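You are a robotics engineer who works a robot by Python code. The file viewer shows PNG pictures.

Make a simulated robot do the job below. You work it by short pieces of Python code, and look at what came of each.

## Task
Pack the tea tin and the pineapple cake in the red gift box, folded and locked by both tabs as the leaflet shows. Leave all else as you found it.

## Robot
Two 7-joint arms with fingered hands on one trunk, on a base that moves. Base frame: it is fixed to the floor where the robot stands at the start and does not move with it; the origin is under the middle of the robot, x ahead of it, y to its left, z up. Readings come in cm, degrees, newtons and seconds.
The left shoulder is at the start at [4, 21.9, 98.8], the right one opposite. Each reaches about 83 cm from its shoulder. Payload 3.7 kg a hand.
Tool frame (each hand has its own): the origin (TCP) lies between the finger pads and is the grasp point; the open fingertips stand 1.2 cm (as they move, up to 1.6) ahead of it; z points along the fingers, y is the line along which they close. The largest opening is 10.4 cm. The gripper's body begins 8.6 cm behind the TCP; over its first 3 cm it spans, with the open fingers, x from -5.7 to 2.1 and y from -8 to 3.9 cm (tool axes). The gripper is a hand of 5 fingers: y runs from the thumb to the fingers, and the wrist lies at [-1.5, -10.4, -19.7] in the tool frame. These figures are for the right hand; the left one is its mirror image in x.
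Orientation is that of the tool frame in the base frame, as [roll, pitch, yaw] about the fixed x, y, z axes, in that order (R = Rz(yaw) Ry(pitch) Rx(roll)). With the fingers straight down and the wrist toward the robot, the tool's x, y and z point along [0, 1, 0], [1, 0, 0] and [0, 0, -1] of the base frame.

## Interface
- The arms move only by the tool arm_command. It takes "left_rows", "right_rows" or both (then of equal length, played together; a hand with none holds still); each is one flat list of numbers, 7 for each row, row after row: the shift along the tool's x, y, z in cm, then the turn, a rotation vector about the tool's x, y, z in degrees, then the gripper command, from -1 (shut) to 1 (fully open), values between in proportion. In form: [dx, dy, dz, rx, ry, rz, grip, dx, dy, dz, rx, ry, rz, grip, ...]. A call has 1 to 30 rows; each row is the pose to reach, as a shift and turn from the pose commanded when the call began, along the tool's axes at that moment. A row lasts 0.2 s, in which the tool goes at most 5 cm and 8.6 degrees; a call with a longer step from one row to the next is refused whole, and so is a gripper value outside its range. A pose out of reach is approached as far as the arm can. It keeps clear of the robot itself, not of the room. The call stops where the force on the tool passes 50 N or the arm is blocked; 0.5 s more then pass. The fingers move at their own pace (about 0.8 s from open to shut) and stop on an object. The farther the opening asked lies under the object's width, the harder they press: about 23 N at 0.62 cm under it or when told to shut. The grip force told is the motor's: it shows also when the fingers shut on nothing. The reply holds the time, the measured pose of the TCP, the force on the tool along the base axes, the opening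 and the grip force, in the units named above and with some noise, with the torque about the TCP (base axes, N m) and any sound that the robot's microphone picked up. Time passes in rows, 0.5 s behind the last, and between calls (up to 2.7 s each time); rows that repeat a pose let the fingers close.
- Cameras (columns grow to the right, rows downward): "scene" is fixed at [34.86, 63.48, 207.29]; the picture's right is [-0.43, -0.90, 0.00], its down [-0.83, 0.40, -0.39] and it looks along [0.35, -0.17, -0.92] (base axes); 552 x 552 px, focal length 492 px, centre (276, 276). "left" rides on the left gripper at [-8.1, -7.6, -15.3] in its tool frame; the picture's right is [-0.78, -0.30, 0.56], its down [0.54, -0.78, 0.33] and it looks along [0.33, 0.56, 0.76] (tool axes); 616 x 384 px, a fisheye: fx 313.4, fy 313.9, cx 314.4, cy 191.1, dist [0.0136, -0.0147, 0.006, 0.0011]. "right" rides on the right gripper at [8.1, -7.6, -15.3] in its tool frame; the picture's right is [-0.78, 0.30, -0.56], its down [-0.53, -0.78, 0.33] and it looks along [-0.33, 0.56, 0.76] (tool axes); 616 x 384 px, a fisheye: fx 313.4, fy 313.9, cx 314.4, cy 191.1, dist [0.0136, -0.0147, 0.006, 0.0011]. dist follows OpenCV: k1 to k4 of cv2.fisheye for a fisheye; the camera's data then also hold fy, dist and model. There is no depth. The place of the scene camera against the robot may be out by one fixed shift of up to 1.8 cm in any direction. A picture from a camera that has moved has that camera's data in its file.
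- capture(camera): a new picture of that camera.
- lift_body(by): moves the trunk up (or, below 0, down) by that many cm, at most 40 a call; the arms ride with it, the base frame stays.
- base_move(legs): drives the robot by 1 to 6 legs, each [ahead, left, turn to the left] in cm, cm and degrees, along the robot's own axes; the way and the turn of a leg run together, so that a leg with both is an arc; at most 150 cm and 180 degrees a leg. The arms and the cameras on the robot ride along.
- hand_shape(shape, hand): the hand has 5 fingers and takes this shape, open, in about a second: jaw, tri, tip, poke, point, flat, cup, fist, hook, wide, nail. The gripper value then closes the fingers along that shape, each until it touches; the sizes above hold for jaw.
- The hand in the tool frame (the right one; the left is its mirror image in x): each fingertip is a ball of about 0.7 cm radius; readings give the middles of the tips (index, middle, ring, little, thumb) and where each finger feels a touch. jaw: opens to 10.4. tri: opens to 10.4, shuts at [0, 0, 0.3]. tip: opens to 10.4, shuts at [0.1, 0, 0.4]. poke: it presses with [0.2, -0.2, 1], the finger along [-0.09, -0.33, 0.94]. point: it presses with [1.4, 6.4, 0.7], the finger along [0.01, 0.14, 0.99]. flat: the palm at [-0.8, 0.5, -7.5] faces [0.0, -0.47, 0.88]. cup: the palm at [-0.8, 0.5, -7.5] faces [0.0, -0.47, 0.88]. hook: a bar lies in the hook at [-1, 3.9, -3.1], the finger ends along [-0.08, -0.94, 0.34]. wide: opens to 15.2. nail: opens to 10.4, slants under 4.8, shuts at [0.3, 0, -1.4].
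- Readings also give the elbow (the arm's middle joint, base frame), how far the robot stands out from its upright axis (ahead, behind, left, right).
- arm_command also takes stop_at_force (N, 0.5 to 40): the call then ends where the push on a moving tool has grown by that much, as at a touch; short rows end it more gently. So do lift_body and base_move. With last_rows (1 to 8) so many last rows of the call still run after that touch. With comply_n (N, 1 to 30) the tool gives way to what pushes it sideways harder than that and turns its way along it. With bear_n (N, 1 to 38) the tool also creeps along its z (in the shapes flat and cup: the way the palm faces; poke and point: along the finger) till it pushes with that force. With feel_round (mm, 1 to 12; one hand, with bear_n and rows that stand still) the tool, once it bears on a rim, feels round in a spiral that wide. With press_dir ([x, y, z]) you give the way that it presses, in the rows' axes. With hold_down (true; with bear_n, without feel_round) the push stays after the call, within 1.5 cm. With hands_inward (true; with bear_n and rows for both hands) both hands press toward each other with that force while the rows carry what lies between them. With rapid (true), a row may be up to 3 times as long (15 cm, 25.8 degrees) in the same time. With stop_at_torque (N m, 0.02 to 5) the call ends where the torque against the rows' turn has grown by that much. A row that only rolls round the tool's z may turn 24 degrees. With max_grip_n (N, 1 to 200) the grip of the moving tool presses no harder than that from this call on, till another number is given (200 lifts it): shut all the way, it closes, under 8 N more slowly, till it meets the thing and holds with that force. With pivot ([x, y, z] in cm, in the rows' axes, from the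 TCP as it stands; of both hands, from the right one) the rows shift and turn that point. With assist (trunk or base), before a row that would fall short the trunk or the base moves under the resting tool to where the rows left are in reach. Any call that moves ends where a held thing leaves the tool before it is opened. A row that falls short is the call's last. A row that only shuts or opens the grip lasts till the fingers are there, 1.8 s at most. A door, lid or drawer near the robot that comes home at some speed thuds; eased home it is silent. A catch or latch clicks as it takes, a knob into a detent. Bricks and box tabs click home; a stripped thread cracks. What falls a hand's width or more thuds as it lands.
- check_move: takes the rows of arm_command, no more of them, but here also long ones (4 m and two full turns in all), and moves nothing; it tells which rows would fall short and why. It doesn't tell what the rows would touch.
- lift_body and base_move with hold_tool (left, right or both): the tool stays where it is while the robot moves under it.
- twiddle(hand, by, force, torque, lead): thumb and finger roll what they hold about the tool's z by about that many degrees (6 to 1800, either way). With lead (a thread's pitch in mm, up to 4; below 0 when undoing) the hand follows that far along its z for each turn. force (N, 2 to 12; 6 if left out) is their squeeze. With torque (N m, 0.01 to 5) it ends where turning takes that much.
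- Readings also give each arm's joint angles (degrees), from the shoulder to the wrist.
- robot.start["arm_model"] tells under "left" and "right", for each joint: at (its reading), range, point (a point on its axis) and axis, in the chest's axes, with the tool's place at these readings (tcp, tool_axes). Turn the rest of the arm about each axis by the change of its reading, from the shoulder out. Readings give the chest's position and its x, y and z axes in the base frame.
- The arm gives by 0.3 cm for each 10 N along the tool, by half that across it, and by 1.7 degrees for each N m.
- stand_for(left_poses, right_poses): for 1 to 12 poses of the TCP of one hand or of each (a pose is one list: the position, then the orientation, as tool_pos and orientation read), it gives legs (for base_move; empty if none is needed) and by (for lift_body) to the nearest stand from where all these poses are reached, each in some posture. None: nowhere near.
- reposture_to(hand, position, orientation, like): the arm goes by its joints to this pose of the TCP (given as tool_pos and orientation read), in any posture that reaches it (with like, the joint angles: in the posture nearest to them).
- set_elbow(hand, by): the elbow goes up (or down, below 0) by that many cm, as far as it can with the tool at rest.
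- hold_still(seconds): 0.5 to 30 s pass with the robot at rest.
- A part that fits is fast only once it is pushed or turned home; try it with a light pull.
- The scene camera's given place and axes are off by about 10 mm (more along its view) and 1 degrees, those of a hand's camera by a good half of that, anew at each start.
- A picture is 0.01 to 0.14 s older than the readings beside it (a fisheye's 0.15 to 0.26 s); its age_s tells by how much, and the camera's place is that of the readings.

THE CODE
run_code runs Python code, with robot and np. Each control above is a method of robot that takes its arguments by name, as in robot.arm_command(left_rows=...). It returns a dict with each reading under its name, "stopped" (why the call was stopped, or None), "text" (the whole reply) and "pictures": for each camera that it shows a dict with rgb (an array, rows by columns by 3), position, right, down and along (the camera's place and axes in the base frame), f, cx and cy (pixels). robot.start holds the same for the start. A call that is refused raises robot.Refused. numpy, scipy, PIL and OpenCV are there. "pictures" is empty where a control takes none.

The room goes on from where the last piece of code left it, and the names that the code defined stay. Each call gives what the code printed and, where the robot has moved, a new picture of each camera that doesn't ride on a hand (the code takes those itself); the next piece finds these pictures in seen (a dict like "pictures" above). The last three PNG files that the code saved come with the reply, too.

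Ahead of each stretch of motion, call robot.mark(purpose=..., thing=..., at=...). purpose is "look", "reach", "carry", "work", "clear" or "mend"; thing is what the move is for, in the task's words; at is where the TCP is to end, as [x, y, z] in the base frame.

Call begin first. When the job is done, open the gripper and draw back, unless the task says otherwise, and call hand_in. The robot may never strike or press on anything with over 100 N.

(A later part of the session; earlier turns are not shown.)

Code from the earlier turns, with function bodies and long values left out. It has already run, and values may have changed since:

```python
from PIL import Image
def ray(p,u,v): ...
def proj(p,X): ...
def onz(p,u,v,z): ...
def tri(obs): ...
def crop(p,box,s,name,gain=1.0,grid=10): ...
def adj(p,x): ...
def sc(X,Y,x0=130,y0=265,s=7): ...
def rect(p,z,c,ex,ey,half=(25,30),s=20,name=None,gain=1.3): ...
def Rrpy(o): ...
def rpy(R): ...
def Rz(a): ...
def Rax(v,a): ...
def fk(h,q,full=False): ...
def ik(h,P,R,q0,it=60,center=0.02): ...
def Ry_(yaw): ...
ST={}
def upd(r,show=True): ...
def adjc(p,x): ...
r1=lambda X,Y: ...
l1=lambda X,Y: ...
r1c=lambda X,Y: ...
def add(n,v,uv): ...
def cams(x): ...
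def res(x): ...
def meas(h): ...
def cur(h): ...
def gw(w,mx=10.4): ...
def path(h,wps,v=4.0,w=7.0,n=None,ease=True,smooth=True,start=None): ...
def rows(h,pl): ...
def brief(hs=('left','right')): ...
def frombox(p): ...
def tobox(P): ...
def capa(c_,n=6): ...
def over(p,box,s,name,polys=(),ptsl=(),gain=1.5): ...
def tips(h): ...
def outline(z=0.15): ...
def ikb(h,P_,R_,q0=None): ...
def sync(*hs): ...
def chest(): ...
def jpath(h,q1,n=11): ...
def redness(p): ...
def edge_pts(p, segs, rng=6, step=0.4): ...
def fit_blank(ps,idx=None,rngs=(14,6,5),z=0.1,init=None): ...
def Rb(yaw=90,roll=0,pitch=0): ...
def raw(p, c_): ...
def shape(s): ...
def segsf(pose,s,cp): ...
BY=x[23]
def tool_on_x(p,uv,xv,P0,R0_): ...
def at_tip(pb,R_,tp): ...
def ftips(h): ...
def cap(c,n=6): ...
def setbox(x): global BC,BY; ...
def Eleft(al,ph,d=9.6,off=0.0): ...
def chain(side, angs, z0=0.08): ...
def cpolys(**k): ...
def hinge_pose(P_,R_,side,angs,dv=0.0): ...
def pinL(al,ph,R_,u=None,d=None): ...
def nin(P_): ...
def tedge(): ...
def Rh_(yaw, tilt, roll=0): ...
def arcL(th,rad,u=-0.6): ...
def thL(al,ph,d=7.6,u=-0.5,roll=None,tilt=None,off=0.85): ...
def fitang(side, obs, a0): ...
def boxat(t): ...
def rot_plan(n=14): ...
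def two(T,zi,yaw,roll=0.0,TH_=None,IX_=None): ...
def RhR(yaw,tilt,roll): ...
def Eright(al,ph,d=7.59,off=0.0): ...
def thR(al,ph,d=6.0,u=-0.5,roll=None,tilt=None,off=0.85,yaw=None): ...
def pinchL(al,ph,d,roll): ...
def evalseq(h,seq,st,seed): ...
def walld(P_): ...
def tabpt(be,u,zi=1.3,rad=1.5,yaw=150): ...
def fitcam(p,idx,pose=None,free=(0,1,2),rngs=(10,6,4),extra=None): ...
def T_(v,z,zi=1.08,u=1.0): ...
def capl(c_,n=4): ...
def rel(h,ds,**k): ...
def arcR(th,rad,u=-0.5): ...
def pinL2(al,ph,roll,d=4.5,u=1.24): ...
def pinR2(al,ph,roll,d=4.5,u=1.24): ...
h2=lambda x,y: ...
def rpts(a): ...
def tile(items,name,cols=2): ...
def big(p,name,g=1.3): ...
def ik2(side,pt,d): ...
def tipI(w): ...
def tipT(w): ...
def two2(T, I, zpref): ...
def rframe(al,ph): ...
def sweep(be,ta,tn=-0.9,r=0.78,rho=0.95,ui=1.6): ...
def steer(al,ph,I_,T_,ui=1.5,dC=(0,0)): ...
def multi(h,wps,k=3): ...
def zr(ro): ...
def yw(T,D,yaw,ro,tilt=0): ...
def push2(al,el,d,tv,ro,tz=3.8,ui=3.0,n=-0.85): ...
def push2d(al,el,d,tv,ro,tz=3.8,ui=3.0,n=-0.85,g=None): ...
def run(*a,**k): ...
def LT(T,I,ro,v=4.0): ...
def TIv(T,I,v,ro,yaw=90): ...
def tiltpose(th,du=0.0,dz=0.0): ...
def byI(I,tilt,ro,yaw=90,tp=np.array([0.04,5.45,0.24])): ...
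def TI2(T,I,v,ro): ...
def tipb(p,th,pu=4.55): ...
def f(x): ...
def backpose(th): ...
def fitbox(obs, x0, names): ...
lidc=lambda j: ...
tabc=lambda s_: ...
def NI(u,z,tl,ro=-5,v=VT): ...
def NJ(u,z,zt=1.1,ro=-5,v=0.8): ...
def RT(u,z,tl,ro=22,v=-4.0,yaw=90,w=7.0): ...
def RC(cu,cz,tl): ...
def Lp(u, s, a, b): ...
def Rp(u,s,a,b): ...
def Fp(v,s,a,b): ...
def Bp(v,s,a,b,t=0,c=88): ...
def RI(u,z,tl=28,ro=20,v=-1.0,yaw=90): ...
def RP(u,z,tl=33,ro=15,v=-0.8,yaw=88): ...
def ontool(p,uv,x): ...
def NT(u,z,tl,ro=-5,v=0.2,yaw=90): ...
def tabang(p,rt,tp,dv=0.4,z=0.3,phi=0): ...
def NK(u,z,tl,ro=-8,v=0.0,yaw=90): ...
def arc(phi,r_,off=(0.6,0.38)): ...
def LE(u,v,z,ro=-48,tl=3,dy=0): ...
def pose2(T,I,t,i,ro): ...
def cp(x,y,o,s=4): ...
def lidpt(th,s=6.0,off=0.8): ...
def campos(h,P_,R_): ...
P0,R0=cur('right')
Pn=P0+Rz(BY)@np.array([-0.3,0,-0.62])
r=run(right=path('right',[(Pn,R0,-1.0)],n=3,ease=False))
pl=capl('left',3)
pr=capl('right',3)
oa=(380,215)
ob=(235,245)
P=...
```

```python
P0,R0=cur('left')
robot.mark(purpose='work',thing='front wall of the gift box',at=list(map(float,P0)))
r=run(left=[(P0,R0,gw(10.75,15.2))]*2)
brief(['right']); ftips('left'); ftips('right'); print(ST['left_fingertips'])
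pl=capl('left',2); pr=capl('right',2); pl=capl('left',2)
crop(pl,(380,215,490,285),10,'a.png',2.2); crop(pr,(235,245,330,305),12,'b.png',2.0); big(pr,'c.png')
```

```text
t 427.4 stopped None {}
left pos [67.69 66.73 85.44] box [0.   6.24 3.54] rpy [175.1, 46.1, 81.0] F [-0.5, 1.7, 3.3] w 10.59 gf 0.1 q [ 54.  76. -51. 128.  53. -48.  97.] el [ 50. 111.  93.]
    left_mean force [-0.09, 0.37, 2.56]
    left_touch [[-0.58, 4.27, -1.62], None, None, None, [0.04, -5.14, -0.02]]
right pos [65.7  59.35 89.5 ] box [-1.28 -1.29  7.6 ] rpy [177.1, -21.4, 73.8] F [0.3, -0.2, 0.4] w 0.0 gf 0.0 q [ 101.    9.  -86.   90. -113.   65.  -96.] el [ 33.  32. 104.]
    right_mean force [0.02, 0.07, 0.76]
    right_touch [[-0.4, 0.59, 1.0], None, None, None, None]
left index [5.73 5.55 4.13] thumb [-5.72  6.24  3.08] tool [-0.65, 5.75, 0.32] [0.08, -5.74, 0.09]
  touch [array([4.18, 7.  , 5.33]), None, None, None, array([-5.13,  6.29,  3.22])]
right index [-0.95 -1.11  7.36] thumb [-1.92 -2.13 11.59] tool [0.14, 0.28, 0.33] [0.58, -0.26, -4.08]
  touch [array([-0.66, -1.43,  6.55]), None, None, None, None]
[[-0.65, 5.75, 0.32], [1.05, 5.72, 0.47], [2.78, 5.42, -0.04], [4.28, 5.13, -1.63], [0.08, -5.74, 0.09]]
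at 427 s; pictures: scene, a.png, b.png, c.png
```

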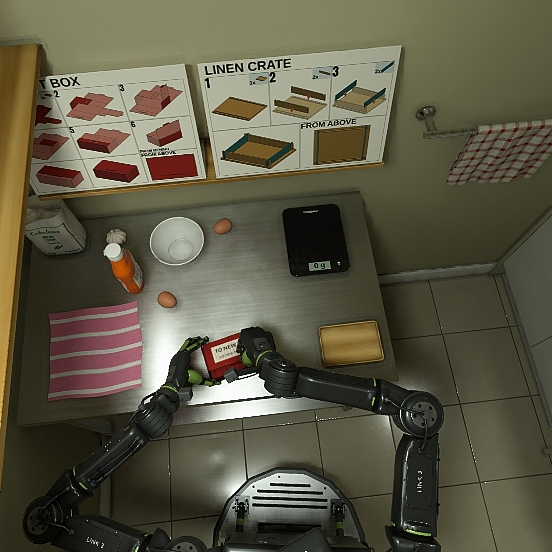

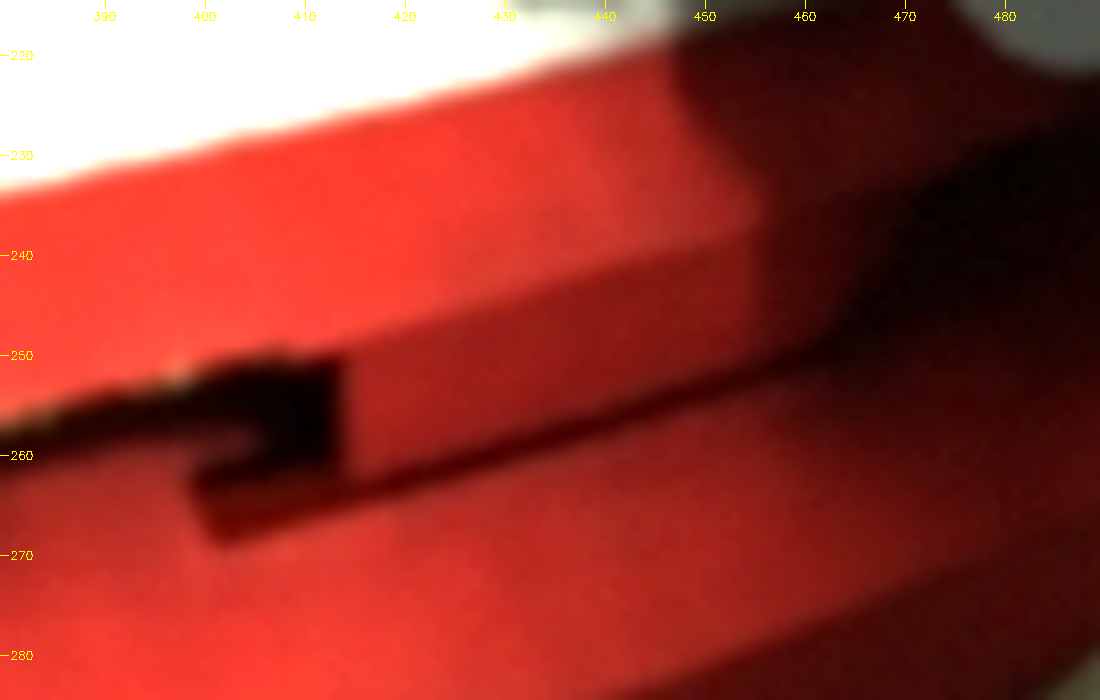

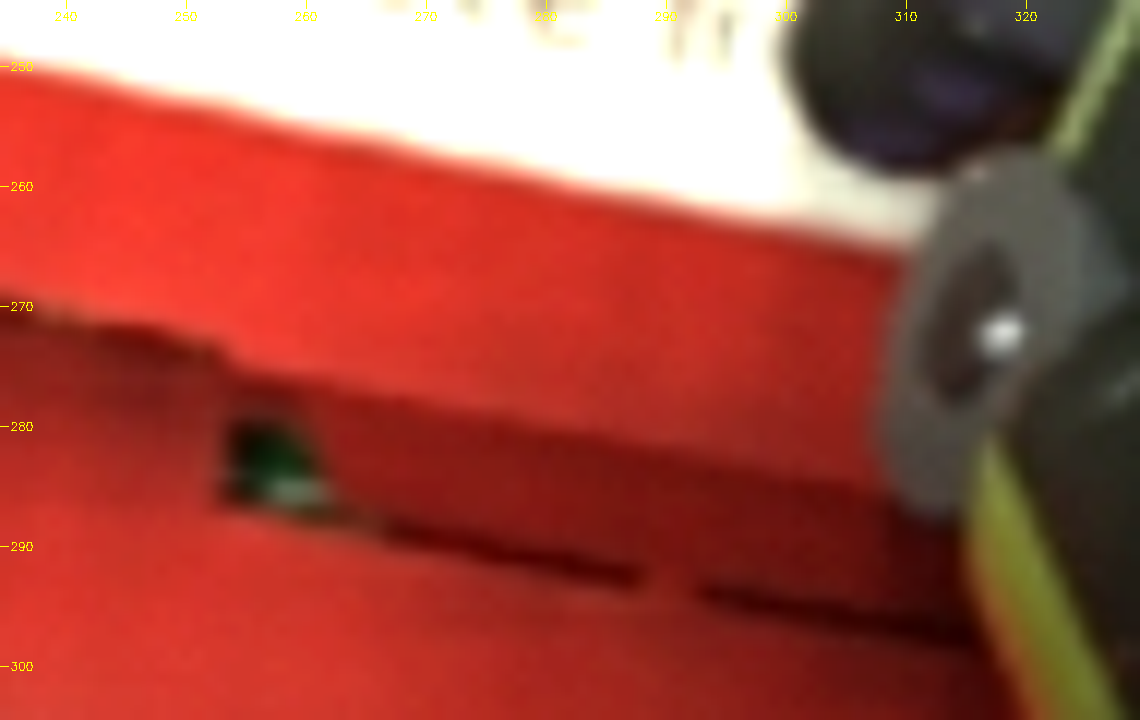

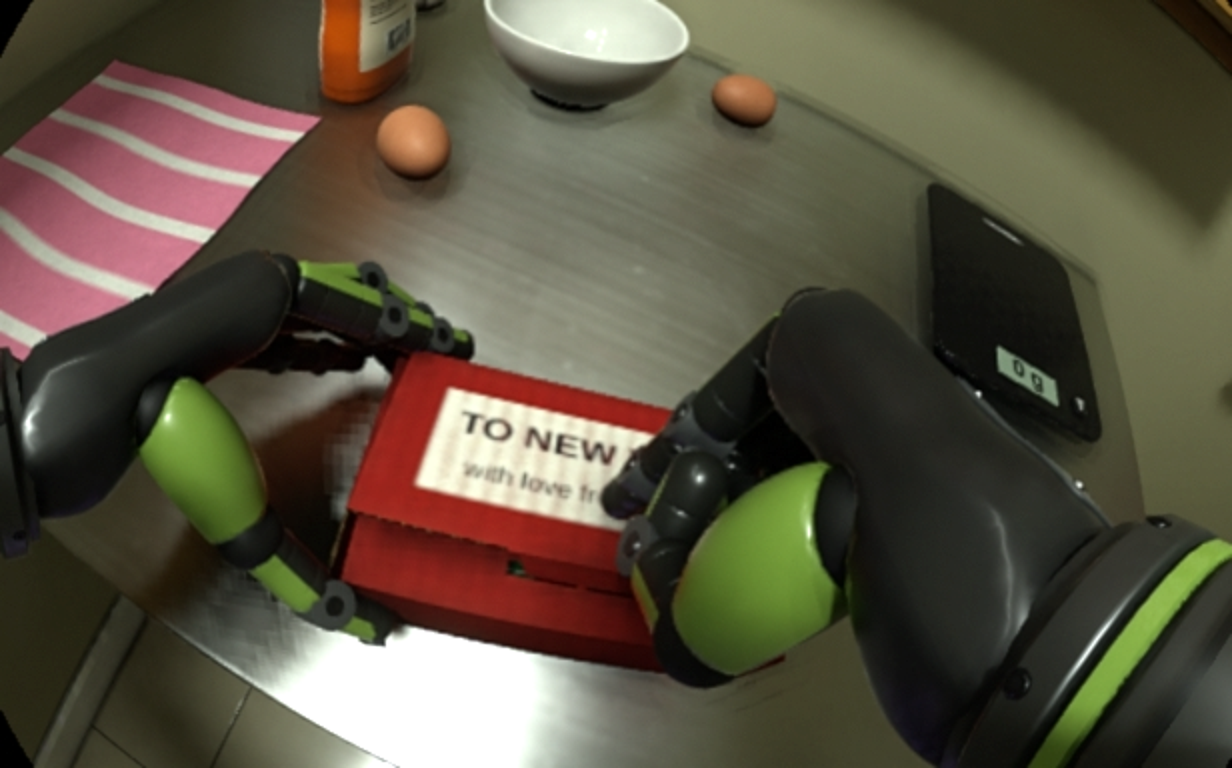

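```python
r=run(left=[(P0,R0,gw(11.08,15.2))]*2)
brief(['right']); ftips('left'); ftips('right'); print(ST['left_fingertips'])
pl=capl('left',2); pr=capl('right',3); pl=capl('left',3)
crop(pl,(380,215,490,285),10,'a.png',2.2); crop(pr,(235,245,330,305),12,'b.png',2.0)
```

```text
t 428.5 stopped None {}
left pos [67.67 66.74 85.35] box [-0.02  6.25  3.45] rpy [175.2, 46.1, 80.9] F [-0.4, 0.8, -0.4] w 11.1 gf 0.0 q [ 54.  76. -51. 128.  53. -48.  97.] el [ 49. 111.  93.]
    left_mean force [-1.04, 0.81, 1.12]
    left_touch [None, None, None, None, [-0.56, -5.18, -1.75]]
right pos [65.73 59.32 89.49] box [-1.25 -1.32  7.59] rpy [177.1, -21.4, 73.8] F [0.1, -0.2, 0.1] w 0.0 gf 0.0 q [ 101.    9.  -86.   90. -113.   65.  -96.] el [ 33.  32. 104.]
    right_mean force [0.03, -0.29, 0.74]
    right_touch [[-0.45, 0.64, 1.02], None, None, None, None]
left index [6.14 5.73 4.17] thumb [-5.94  6.19  2.99] tool [-0.6, 6.19, 0.11] [0.03, -5.94, 0.14]
  touch [None, None, None, None, array([-5.28,  7.15,  4.76])]
right index [-0.91 -1.13  7.35] thumb [-1.89 -2.16 11.58] tool [0.14, 0.28, 0.33] [0.58, -0.26, -4.08]
  touch [array([-0.58, -1.51,  6.51]), None, None, None, None]
[[-0.6, 6.19, 0.11], [1.08, 6.21, 0.16], [2.78, 6.37, -0.26], [4.19, 5.86, -2.05], [0.03, -5.94, 0.14]]
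at 428 s; pictures: scene, a.png, b.png
```

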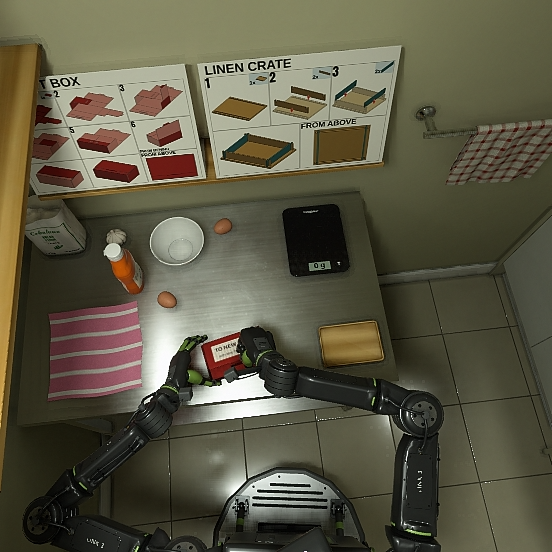

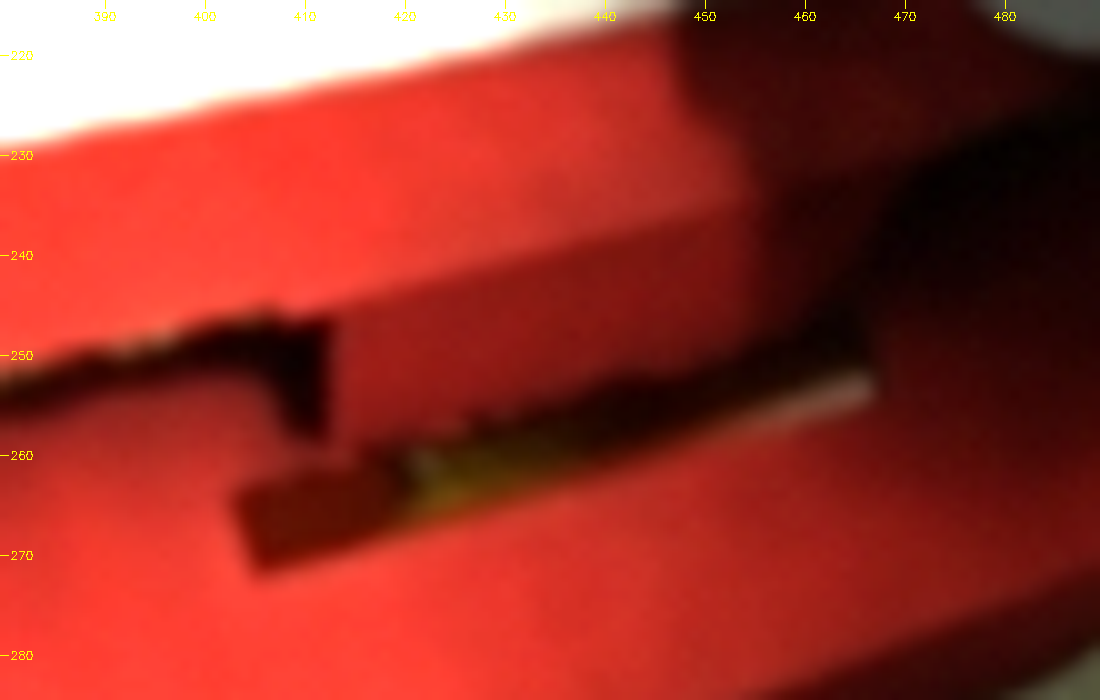

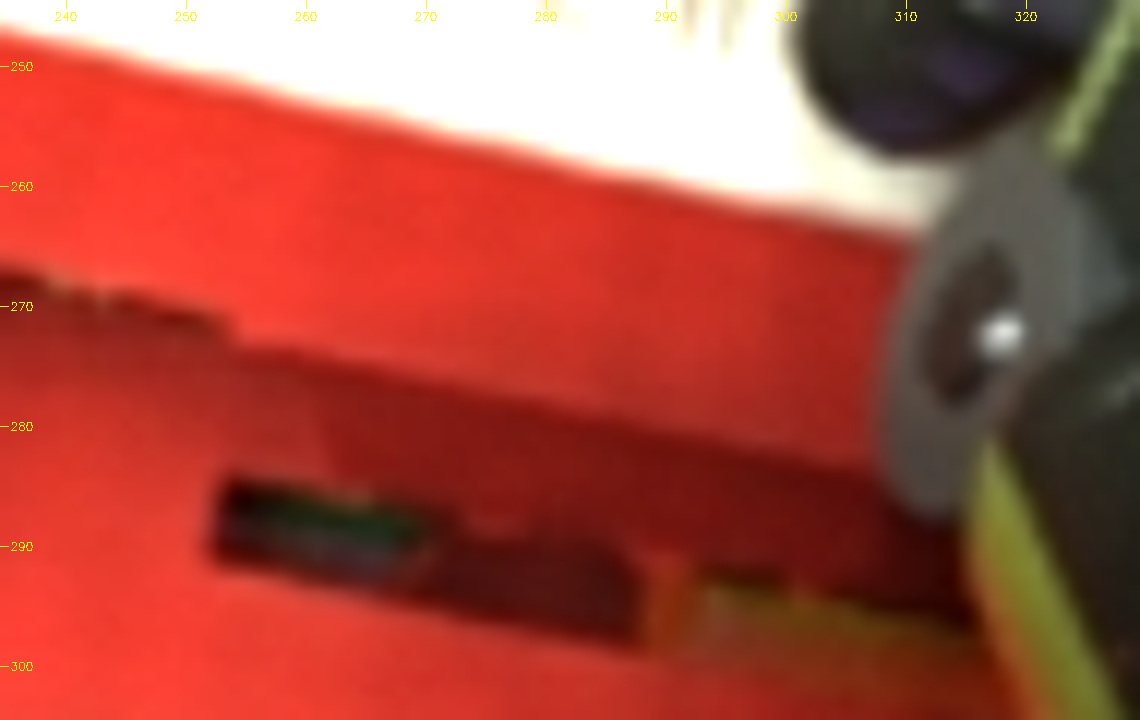

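```python
P={'slotA_far':((228,490),(222,476)),'slotA_near':((257,582),(207,565)),'tabL':((333,449),(336,472)),'tabroot':((332,313),(305,350))}
for k,(a,b) in P.items():
    X,e=tri([(pl,*cp(*a,oa,10)),(pr,*cp(*b,ob,12))]); print(k,tobox(X),e)
pl=capl('left',10); pr=capl('right',10)
def stretch(p,box,s,name,lo=20,hi=130):
    x0,y0,x1,y1=box; a=p['rgb'][y0:y1,x0:x1,0].astype(float); a=np.clip((a-lo)/(hi-lo),0,1)*255
    Image.fromarray(a.astype(np.uint8)).resize(((x1-x0)*s,(y1-y0)*s),Image.BICUBIC).save(name)
stretch(pl,(380,215,490,285),10,'a.png',10,120); stretch(pr,(235,245,330,305),12,'b.png',30,120)
```

```text
slotA_far [-3.52  2.17  5.57] [0.07, 0.07]
slotA_near [-4.    2.16  5.41] [0.08, 0.08]
tabL [-3.5   1.59  5.79] [0.12, 0.12]
tabroot [-3.17  1.9   6.77] [0.1, 0.1]
at 428 s; pictures: a.png, b.png
```

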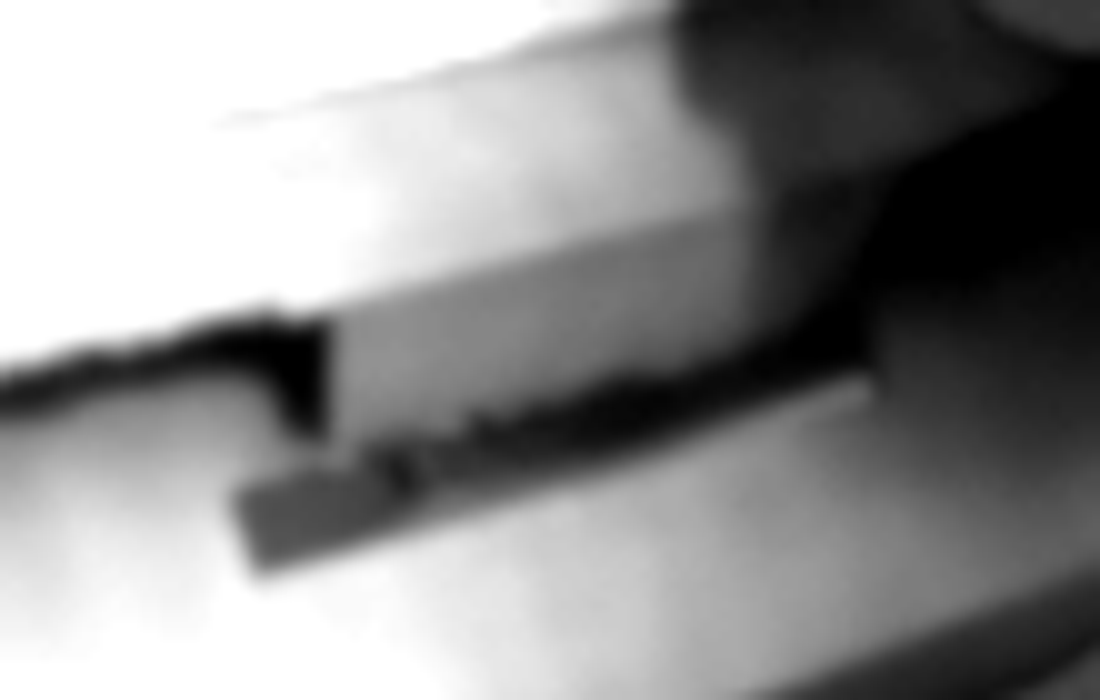

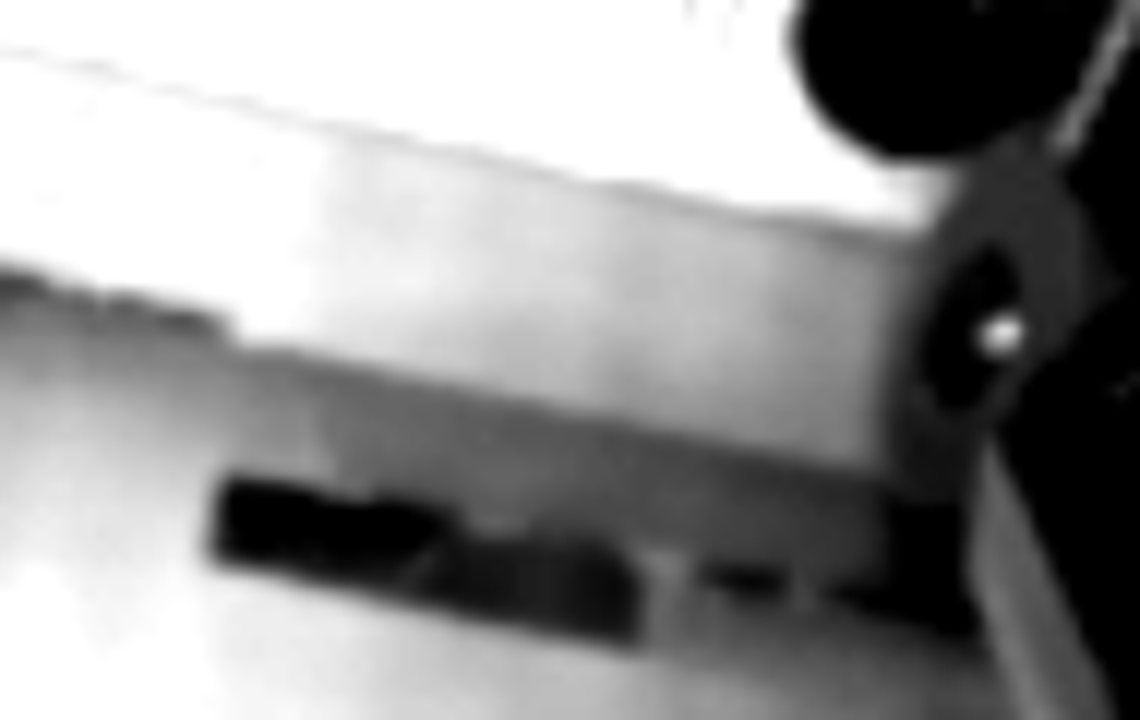

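```python
r=run(left=[(P0,R0,gw(10.5,15.2))]*2,max_grip_n=8)
brief(['right']); ftips('left'); ftips('right'); print(ST['left_fingertips'])
pl=capl('left',1); pr=capl('right',2); pl=capl('left',2)
crop(pl,(380,215,490,285),10,'a.png',2.2); crop(pr,(235,245,330,305),12,'b.png',2.0)
```

```text
t 430.3 stopped None {}
left pos [67.68 66.76 85.4 ] box [-0.01  6.27  3.5 ] rpy [175.1, 46.1, 81.0] F [0.5, 0.6, 0.7] w 10.47 gf 0.1 q [ 54.  76. -51. 128.  52. -48.  97.] el [ 49. 111.  93.]
    left_mean force [0.04, 0.7, 0.32]
    left_touch [[-0.93, 4.7, -1.21], None, None, None, [-0.58, -5.03, -1.44]]
right pos [65.72 59.34 89.49] box [-1.26 -1.3   7.59] rpy [177.2, -21.3, 73.8] F [0.0, 0.6, -0.2] w 0.0 gf 0.1 q [ 101.    9.  -86.   90. -113.   65.  -96.] el [ 33.  32. 104.]
    right_mean force [0.16, -0.32, 0.72]
    right_touch [[-0.37, 0.67, 0.95], None, None, None, None]
left index [5.83 5.6  4.09] thumb [-6.    6.22  3.01] tool [-0.63, 5.86, 0.31] [0.06, -6.01, 0.13]
  touch [array([4.59, 6.5 , 5.29]), None, None, None, array([-5.11,  6.91,  4.62])]
right index [-0.96 -1.02  7.24] thumb [-1.89 -2.13 11.59] tool [0.18, 0.22, 0.46] [0.58, -0.26, -4.08]
  touch [array([-0.56, -1.45,  6.6 ]), None, None, None, None]
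[[-0.63, 5.86, 0.31], [1.17, 5.89, 0.39], [2.82, 6.04, -0.03], [4.22, 5.79, -1.86], [0.06, -6.01, 0.13]]
at 430 s; pictures: scene, a.png, b.png
```

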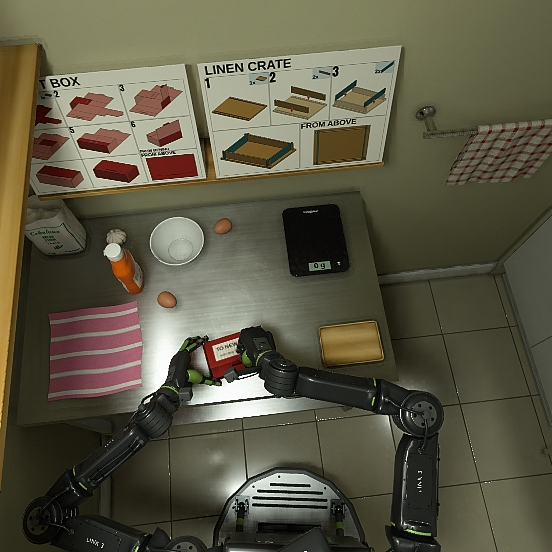

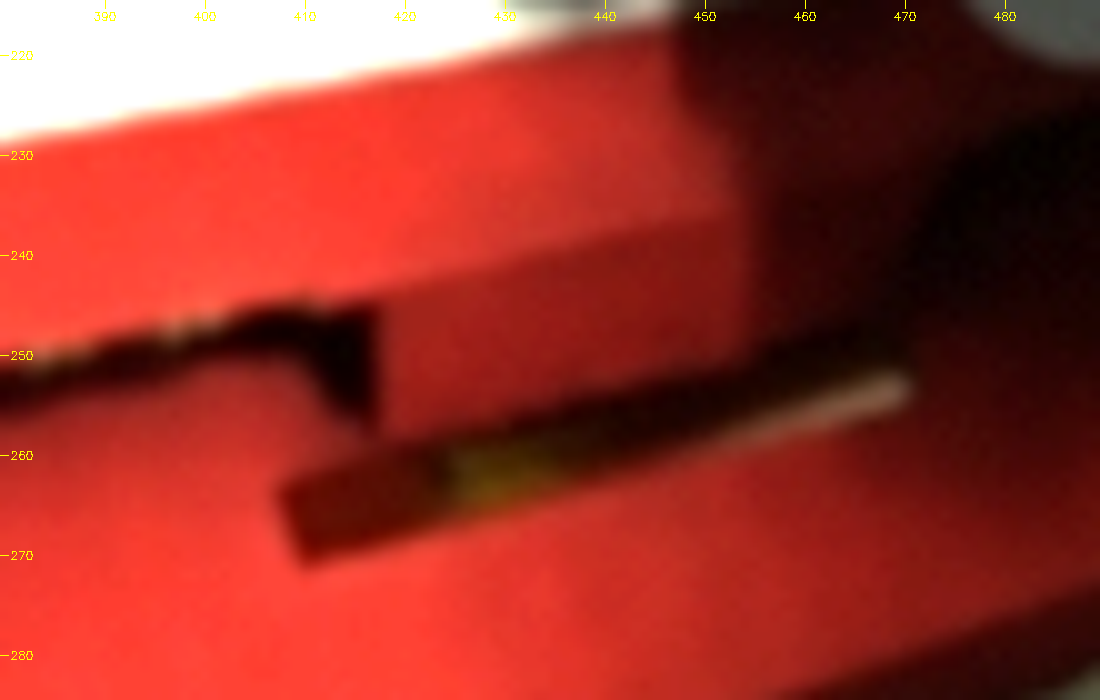

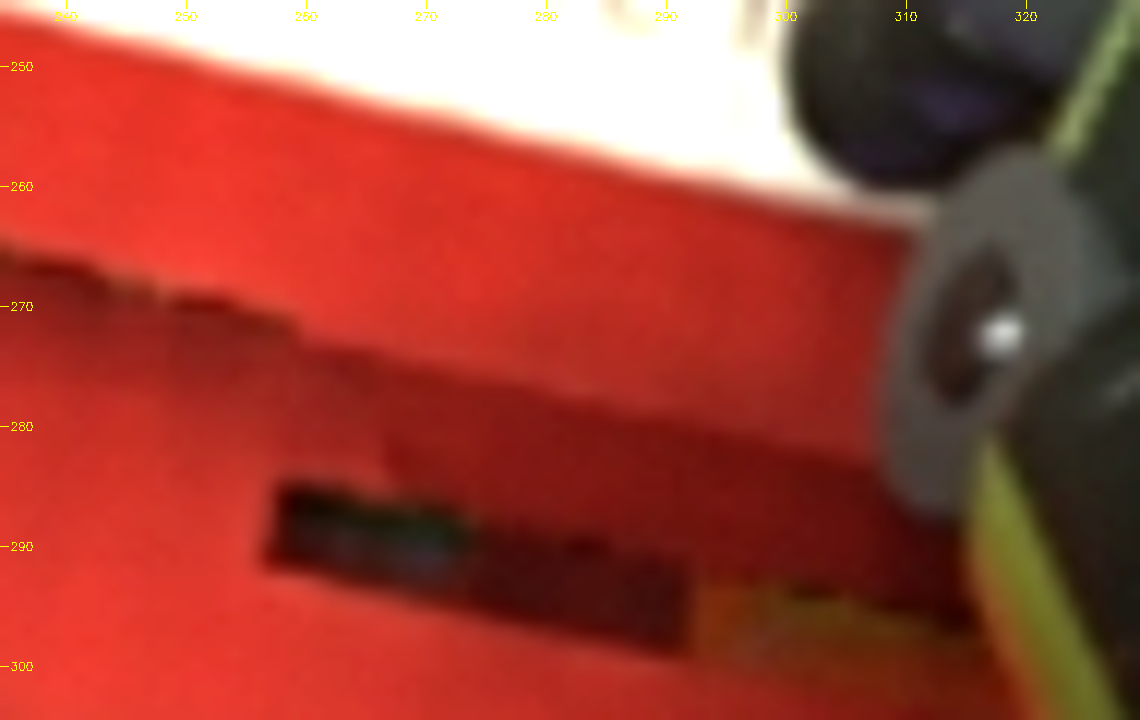

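```python
r=run(left=[(P0,R0,gw(10.1,15.2))]*2)
brief(['right']); ftips('left'); ftips('right'); print(ST['left_fingertips'])
pl=capl('left',1); pr=capl('right',2); pl=capl('left',2)
crop(pl,(380,215,490,285),10,'a.png',2.2); crop(pr,(235,245,330,305),12,'b.png',2.0)
```

```text
t 431.5 stopped None {}
left pos [67.9  66.98 85.51] box [0.19 6.51 3.61] rpy [175.1, 46.1, 81.1] F [1.1, 0.2, 1.1] w 9.83 gf 1.4 q [ 54.  76. -51. 128.  53. -48.  97.] el [ 49. 111.  93.]
    left_mean force [0.35, 1.28, 1.46]
    left_touch [[-0.62, 4.72, -0.89], None, None, None, [-0.4, -4.33, -1.72]]
right pos [65.72 59.34 89.49] box [-1.26 -1.3   7.59] rpy [177.2, -21.3, 73.8] F [0.6, 0.2, 1.1] w 0.0 gf 0.2 q [ 101.    9.  -86.   90. -113.   65.  -96.] el [ 33.  32. 104.]
    right_mean force [-0.22, -0.28, 0.89]
    right_touch [[-0.45, 0.68, 0.98], None, None, None, None]
left index [5.82 5.85 4.16] thumb [-5.57  6.39  3.14] tool [-0.61, 5.65, 0.33] [0.01, -5.78, 0.17]
  touch [array([4.84, 6.73, 4.95]), None, None, None, array([-4.22,  7.47,  4.83])]
right index [-0.88 -1.01  7.3 ] thumb [-1.89 -2.13 11.59] tool [0.23, 0.3, 0.42] [0.58, -0.26, -4.08]
  touch [array([-0.56, -1.51,  6.55]), None, None, None, None]
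[[-0.61, 5.65, 0.33], [1.09, 5.51, 0.44], [2.82, 5.09, 0.05], [4.3, 5.12, -1.66], [0.01, -5.78, 0.17]]
at 432 s; pictures: scene, a.png, b.png
```

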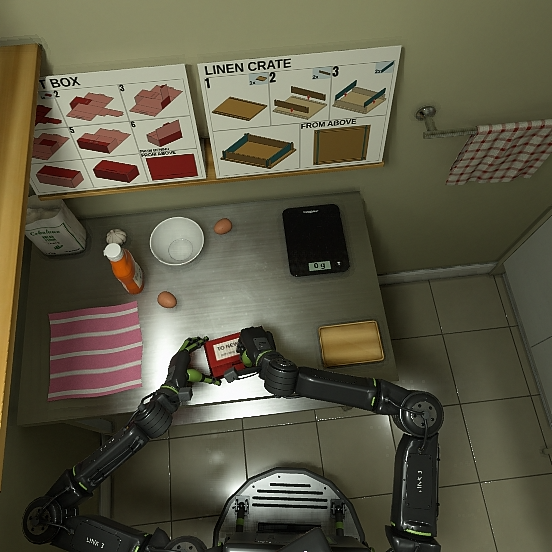

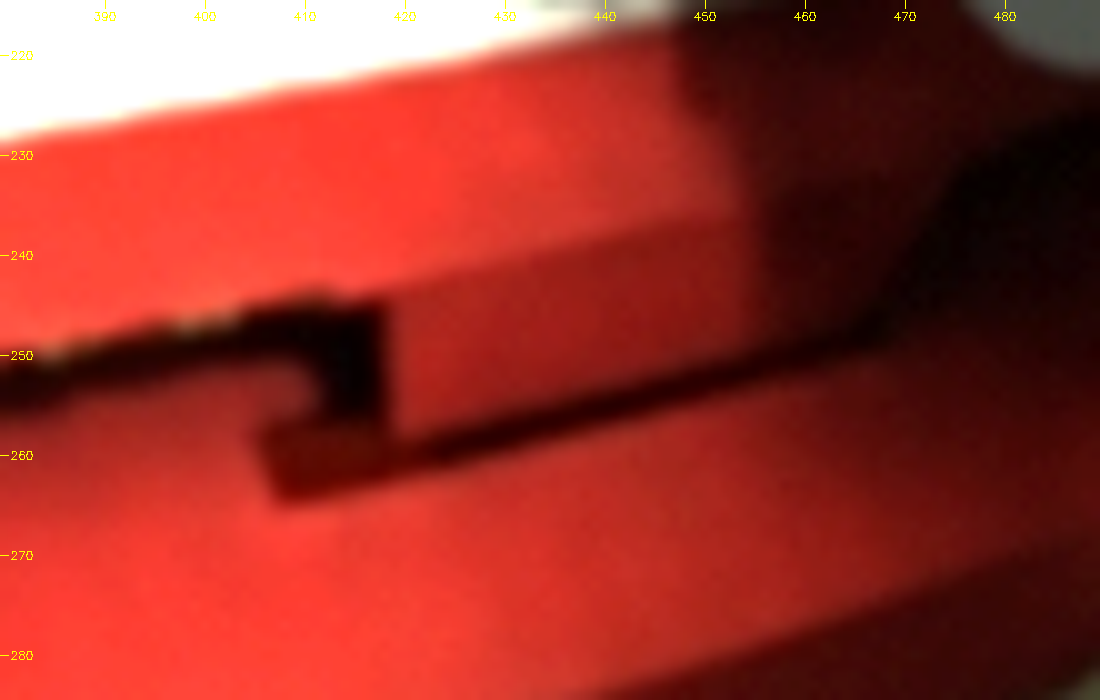

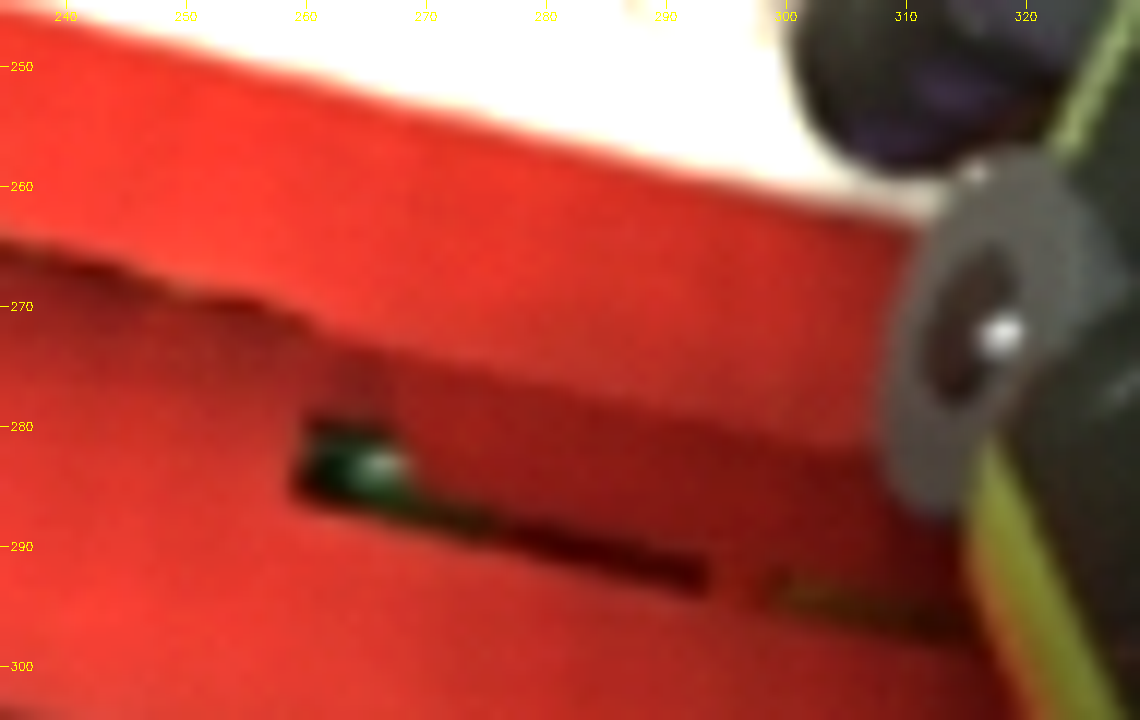

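```python
P={'slotA_far':((250,428),(305,412)),'slotA_near':((281,508),(291,498)),'tabL':((394,443),(415,488)),'tabroot':((386,298),(385,348))}
for k,(a,b) in P.items():
    X,e=tri([(pl,*cp(*a,oa,10)),(pr,*cp(*b,ob,12))]); print(k,tobox(X),e)
def gap(p,box,s,cols):
    for c in cols:
        print(c,p['rgb'][box[0]:box[1],c,0].round().astype(int))
gap(pr,(283,300),1,[281,285,290]); gap(pl,(248,264),1,[430,440,448])
big(pl,'a.png'); big(pr,'b.png')
```

```text
slotA_far [-3.08  1.81  5.52] [0.08, 0.08]
slotA_near [-3.55  1.8   5.42] [0.08, 0.08]
tabL [-3.48  1.17  5.77] [0.1, 0.1]
tabroot [-3.07  1.51  6.75] [0.1, 0.1]
281 [72 70 70 67 63 50 36 31 44 72 86 90 90 91 94 94 96]
285 [70 70 70 68 66 61 50 36 34 46 66 79 83 82 85 86 86]
290 [66 66 66 66 66 64 60 55 38 32 44 65 80 82 81 84 85]
430 [74 74 72 70 69 68 64 54 40 25 20 30 55 74 84 88]
440 [66 65 65 64 58 46 30 19 24 44 66 78 82 83 84 85]
448 [58 56 50 40 27 20 25 42 63 73 76 76 76 74 76 76]
at 432 s; pictures: a.png, b.png
```

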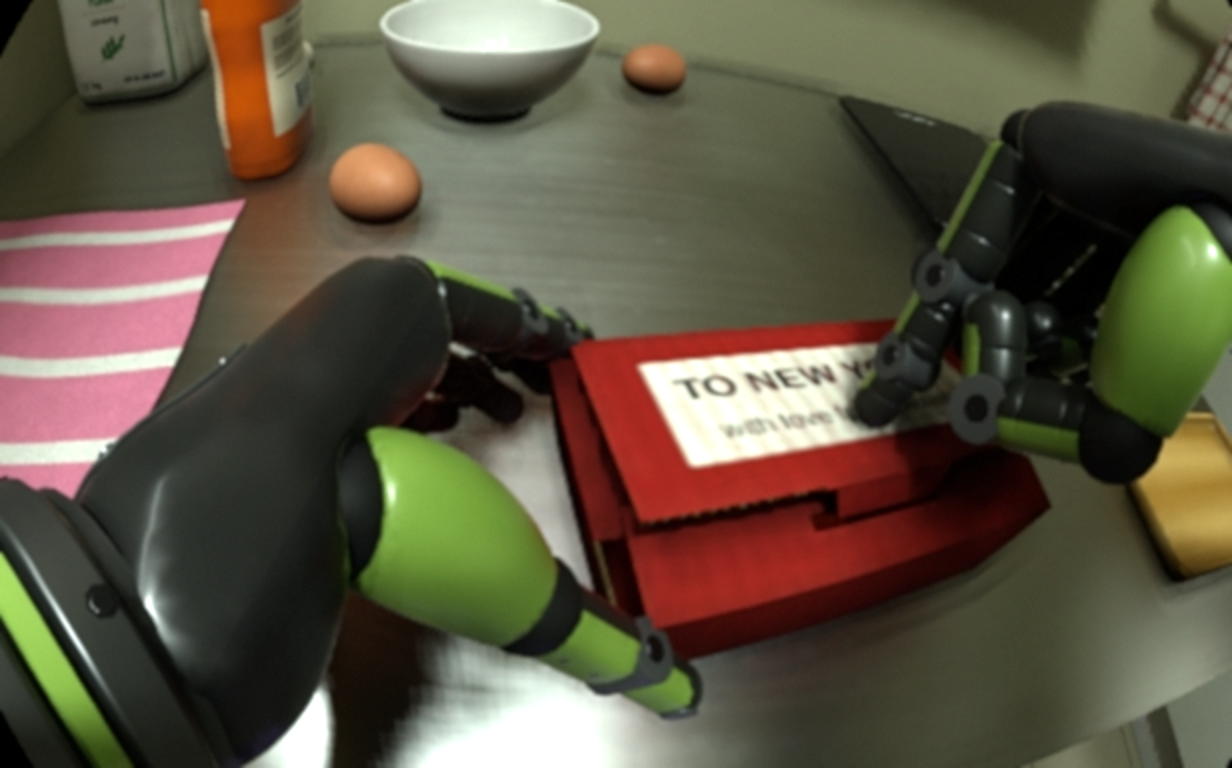

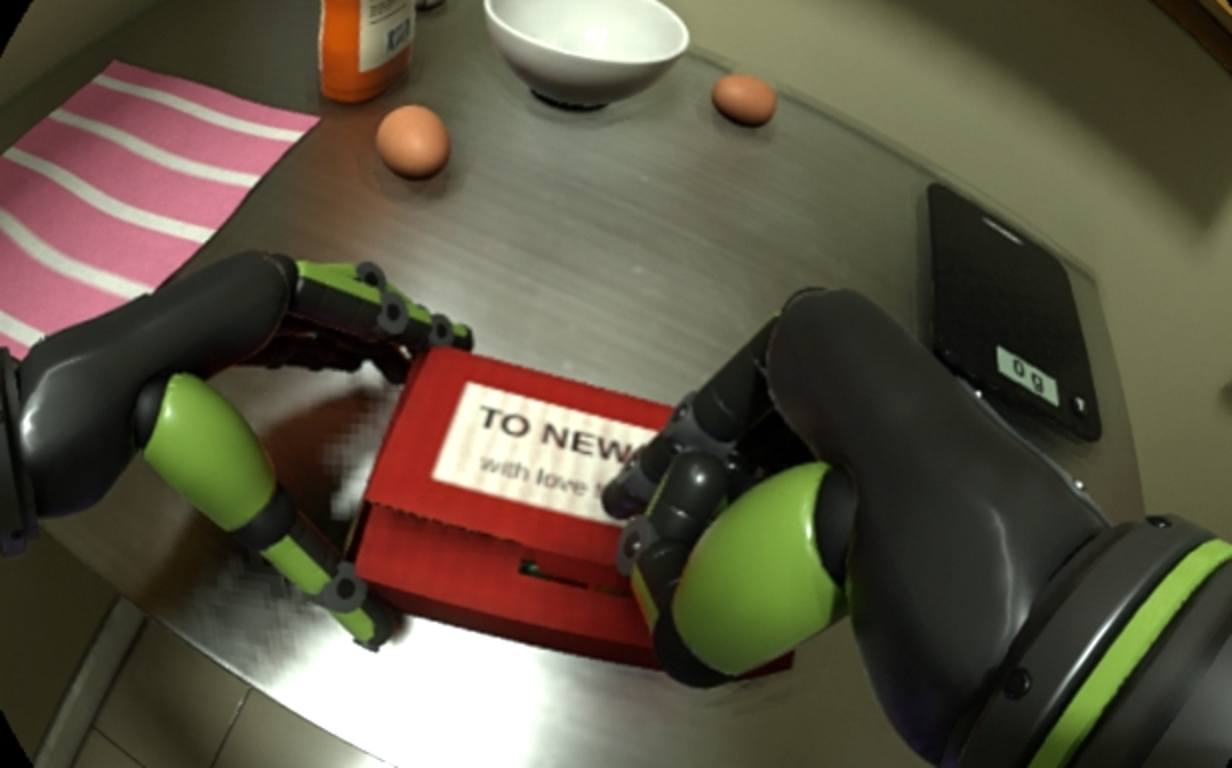

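```python
P0,R0=cur('right'); Pn=P0+Rz(BY)@np.array([-0.08,0,-0.5])
robot.mark(purpose='work',thing='lid tab into the slot',at=list(map(float,Pn)))
r=run(right=path('right',[(Pn,R0,-1.0)],n=3,ease=False))
brief(['left']); ftips('left'); ftips('right')
pl=capl('left',1); pr=capl('right',2); pl=capl('left',2)
crop(pl,(380,215,490,285),10,'a.png',2.2); crop(pr,(235,245,330,305),12,'b.png',2.0)
```

```text
t 432.6 stopped None {}
right pos [65.56 59.42 89.  ] box [-1.43 -1.24  7.1 ] rpy [177.2, -21.4, 73.8] F [0.3, -1.0, 1.5] w 0.0 gf 0.2 q [ 101.    9.  -87.   90. -114.   65.  -95.] el [ 34.  32. 104.]
    right_touch [[-0.37, 0.57, 1.0], None, None, None, None]
left pos [67.71 66.93 85.48] box [0.   6.44 3.58] rpy [175.1, 46.1, 80.8] F [-1.9, 0.8, 2.1] w 9.94 gf 1.4 q [ 54.  76. -51. 128.  53. -48.  97.] el [ 49. 111.  94.]
    left_touch [[-0.47, 4.63, -0.87], None, None, None, [-0.41, -4.44, -1.68]]
left index [5.63 5.76 4.13] thumb [-5.76  6.35  3.11] tool [-0.61, 5.65, 0.33] [0.01, -5.78, 0.17]
  touch [array([4.57, 6.72, 4.8 ]), None, None, None, array([-4.51,  7.39,  4.77])]
right index [-1.05 -1.    6.79] thumb [-2.06 -2.08 11.1 ] tool [0.17, 0.31, 0.42] [0.58, -0.26, -4.08]
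  touch [array([-0.82, -1.34,  6.06]), None, None, None, None]
at 433 s; pictures: scene, a.png, b.png
```

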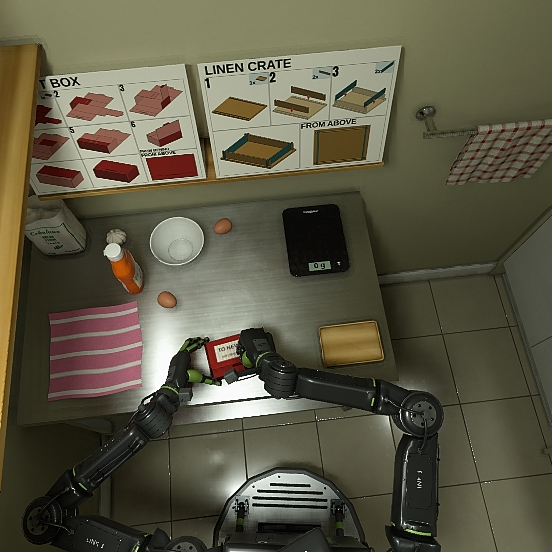

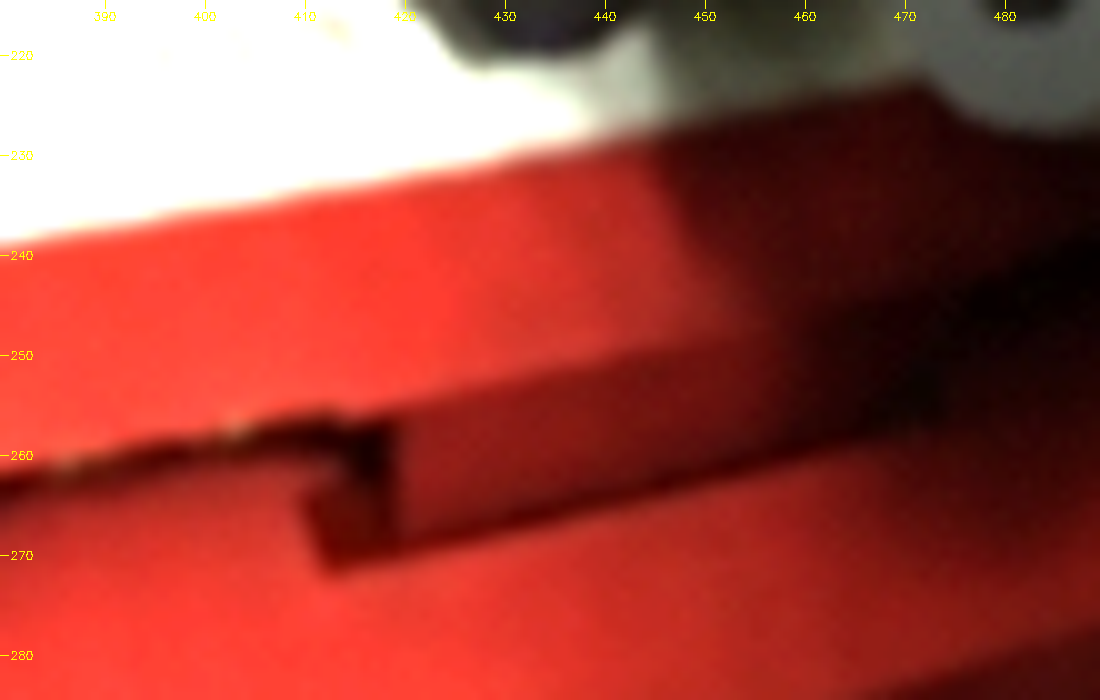

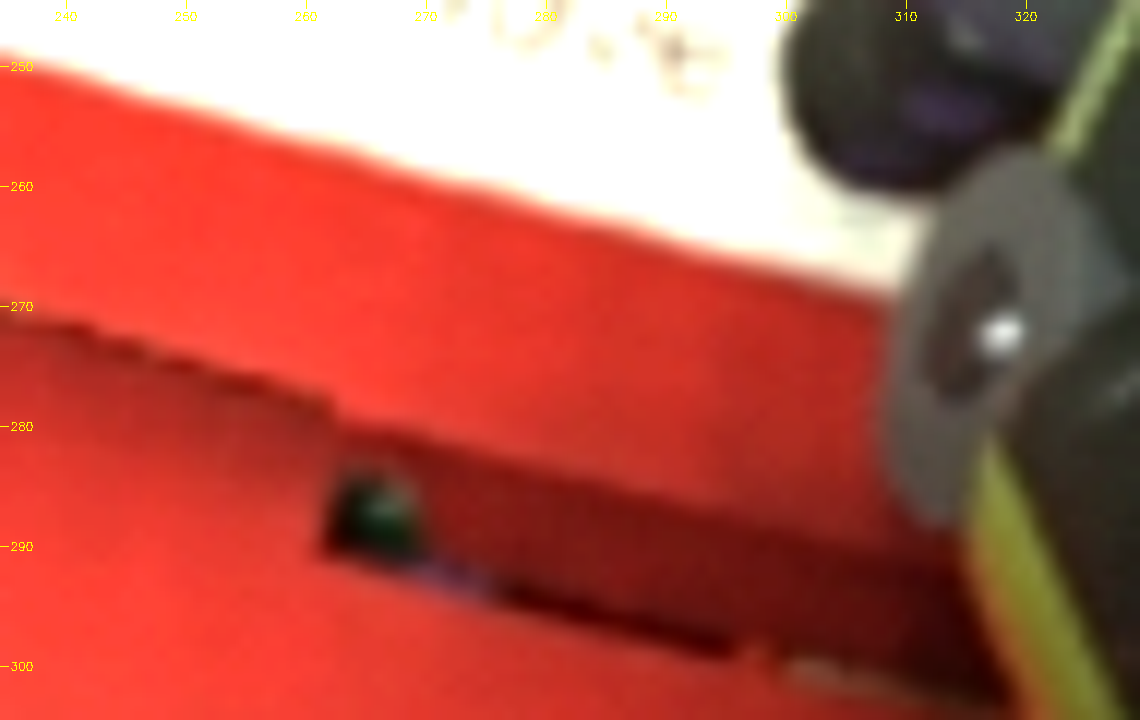

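```python
P={'slotA_far':((298,492),(340,472)),'slotA_near':((326,581),(320,555)),'tabL':((402,541),(430,560)),'tabroot':((396,412),(402,432))}
for k,(a,b) in P.items():
    X,e=tri([(pl,*cp(*a,oa,10)),(pr,*cp(*b,ob,12))]); print(k,tobox(X),e)
big(pl,'a.png'); big(pr,'b.png')
```

```text
slotA_far [-3.59  1.57  5.27] [0.13, 0.13]
slotA_near [-4.06  1.59  5.16] [0.16, 0.16]
tabL [-3.97  1.01  5.16] [0.16, 0.16]
tabroot [-3.59  1.33  6.09] [0.16, 0.16]
at 433 s; pictures: a.png, b.png
```

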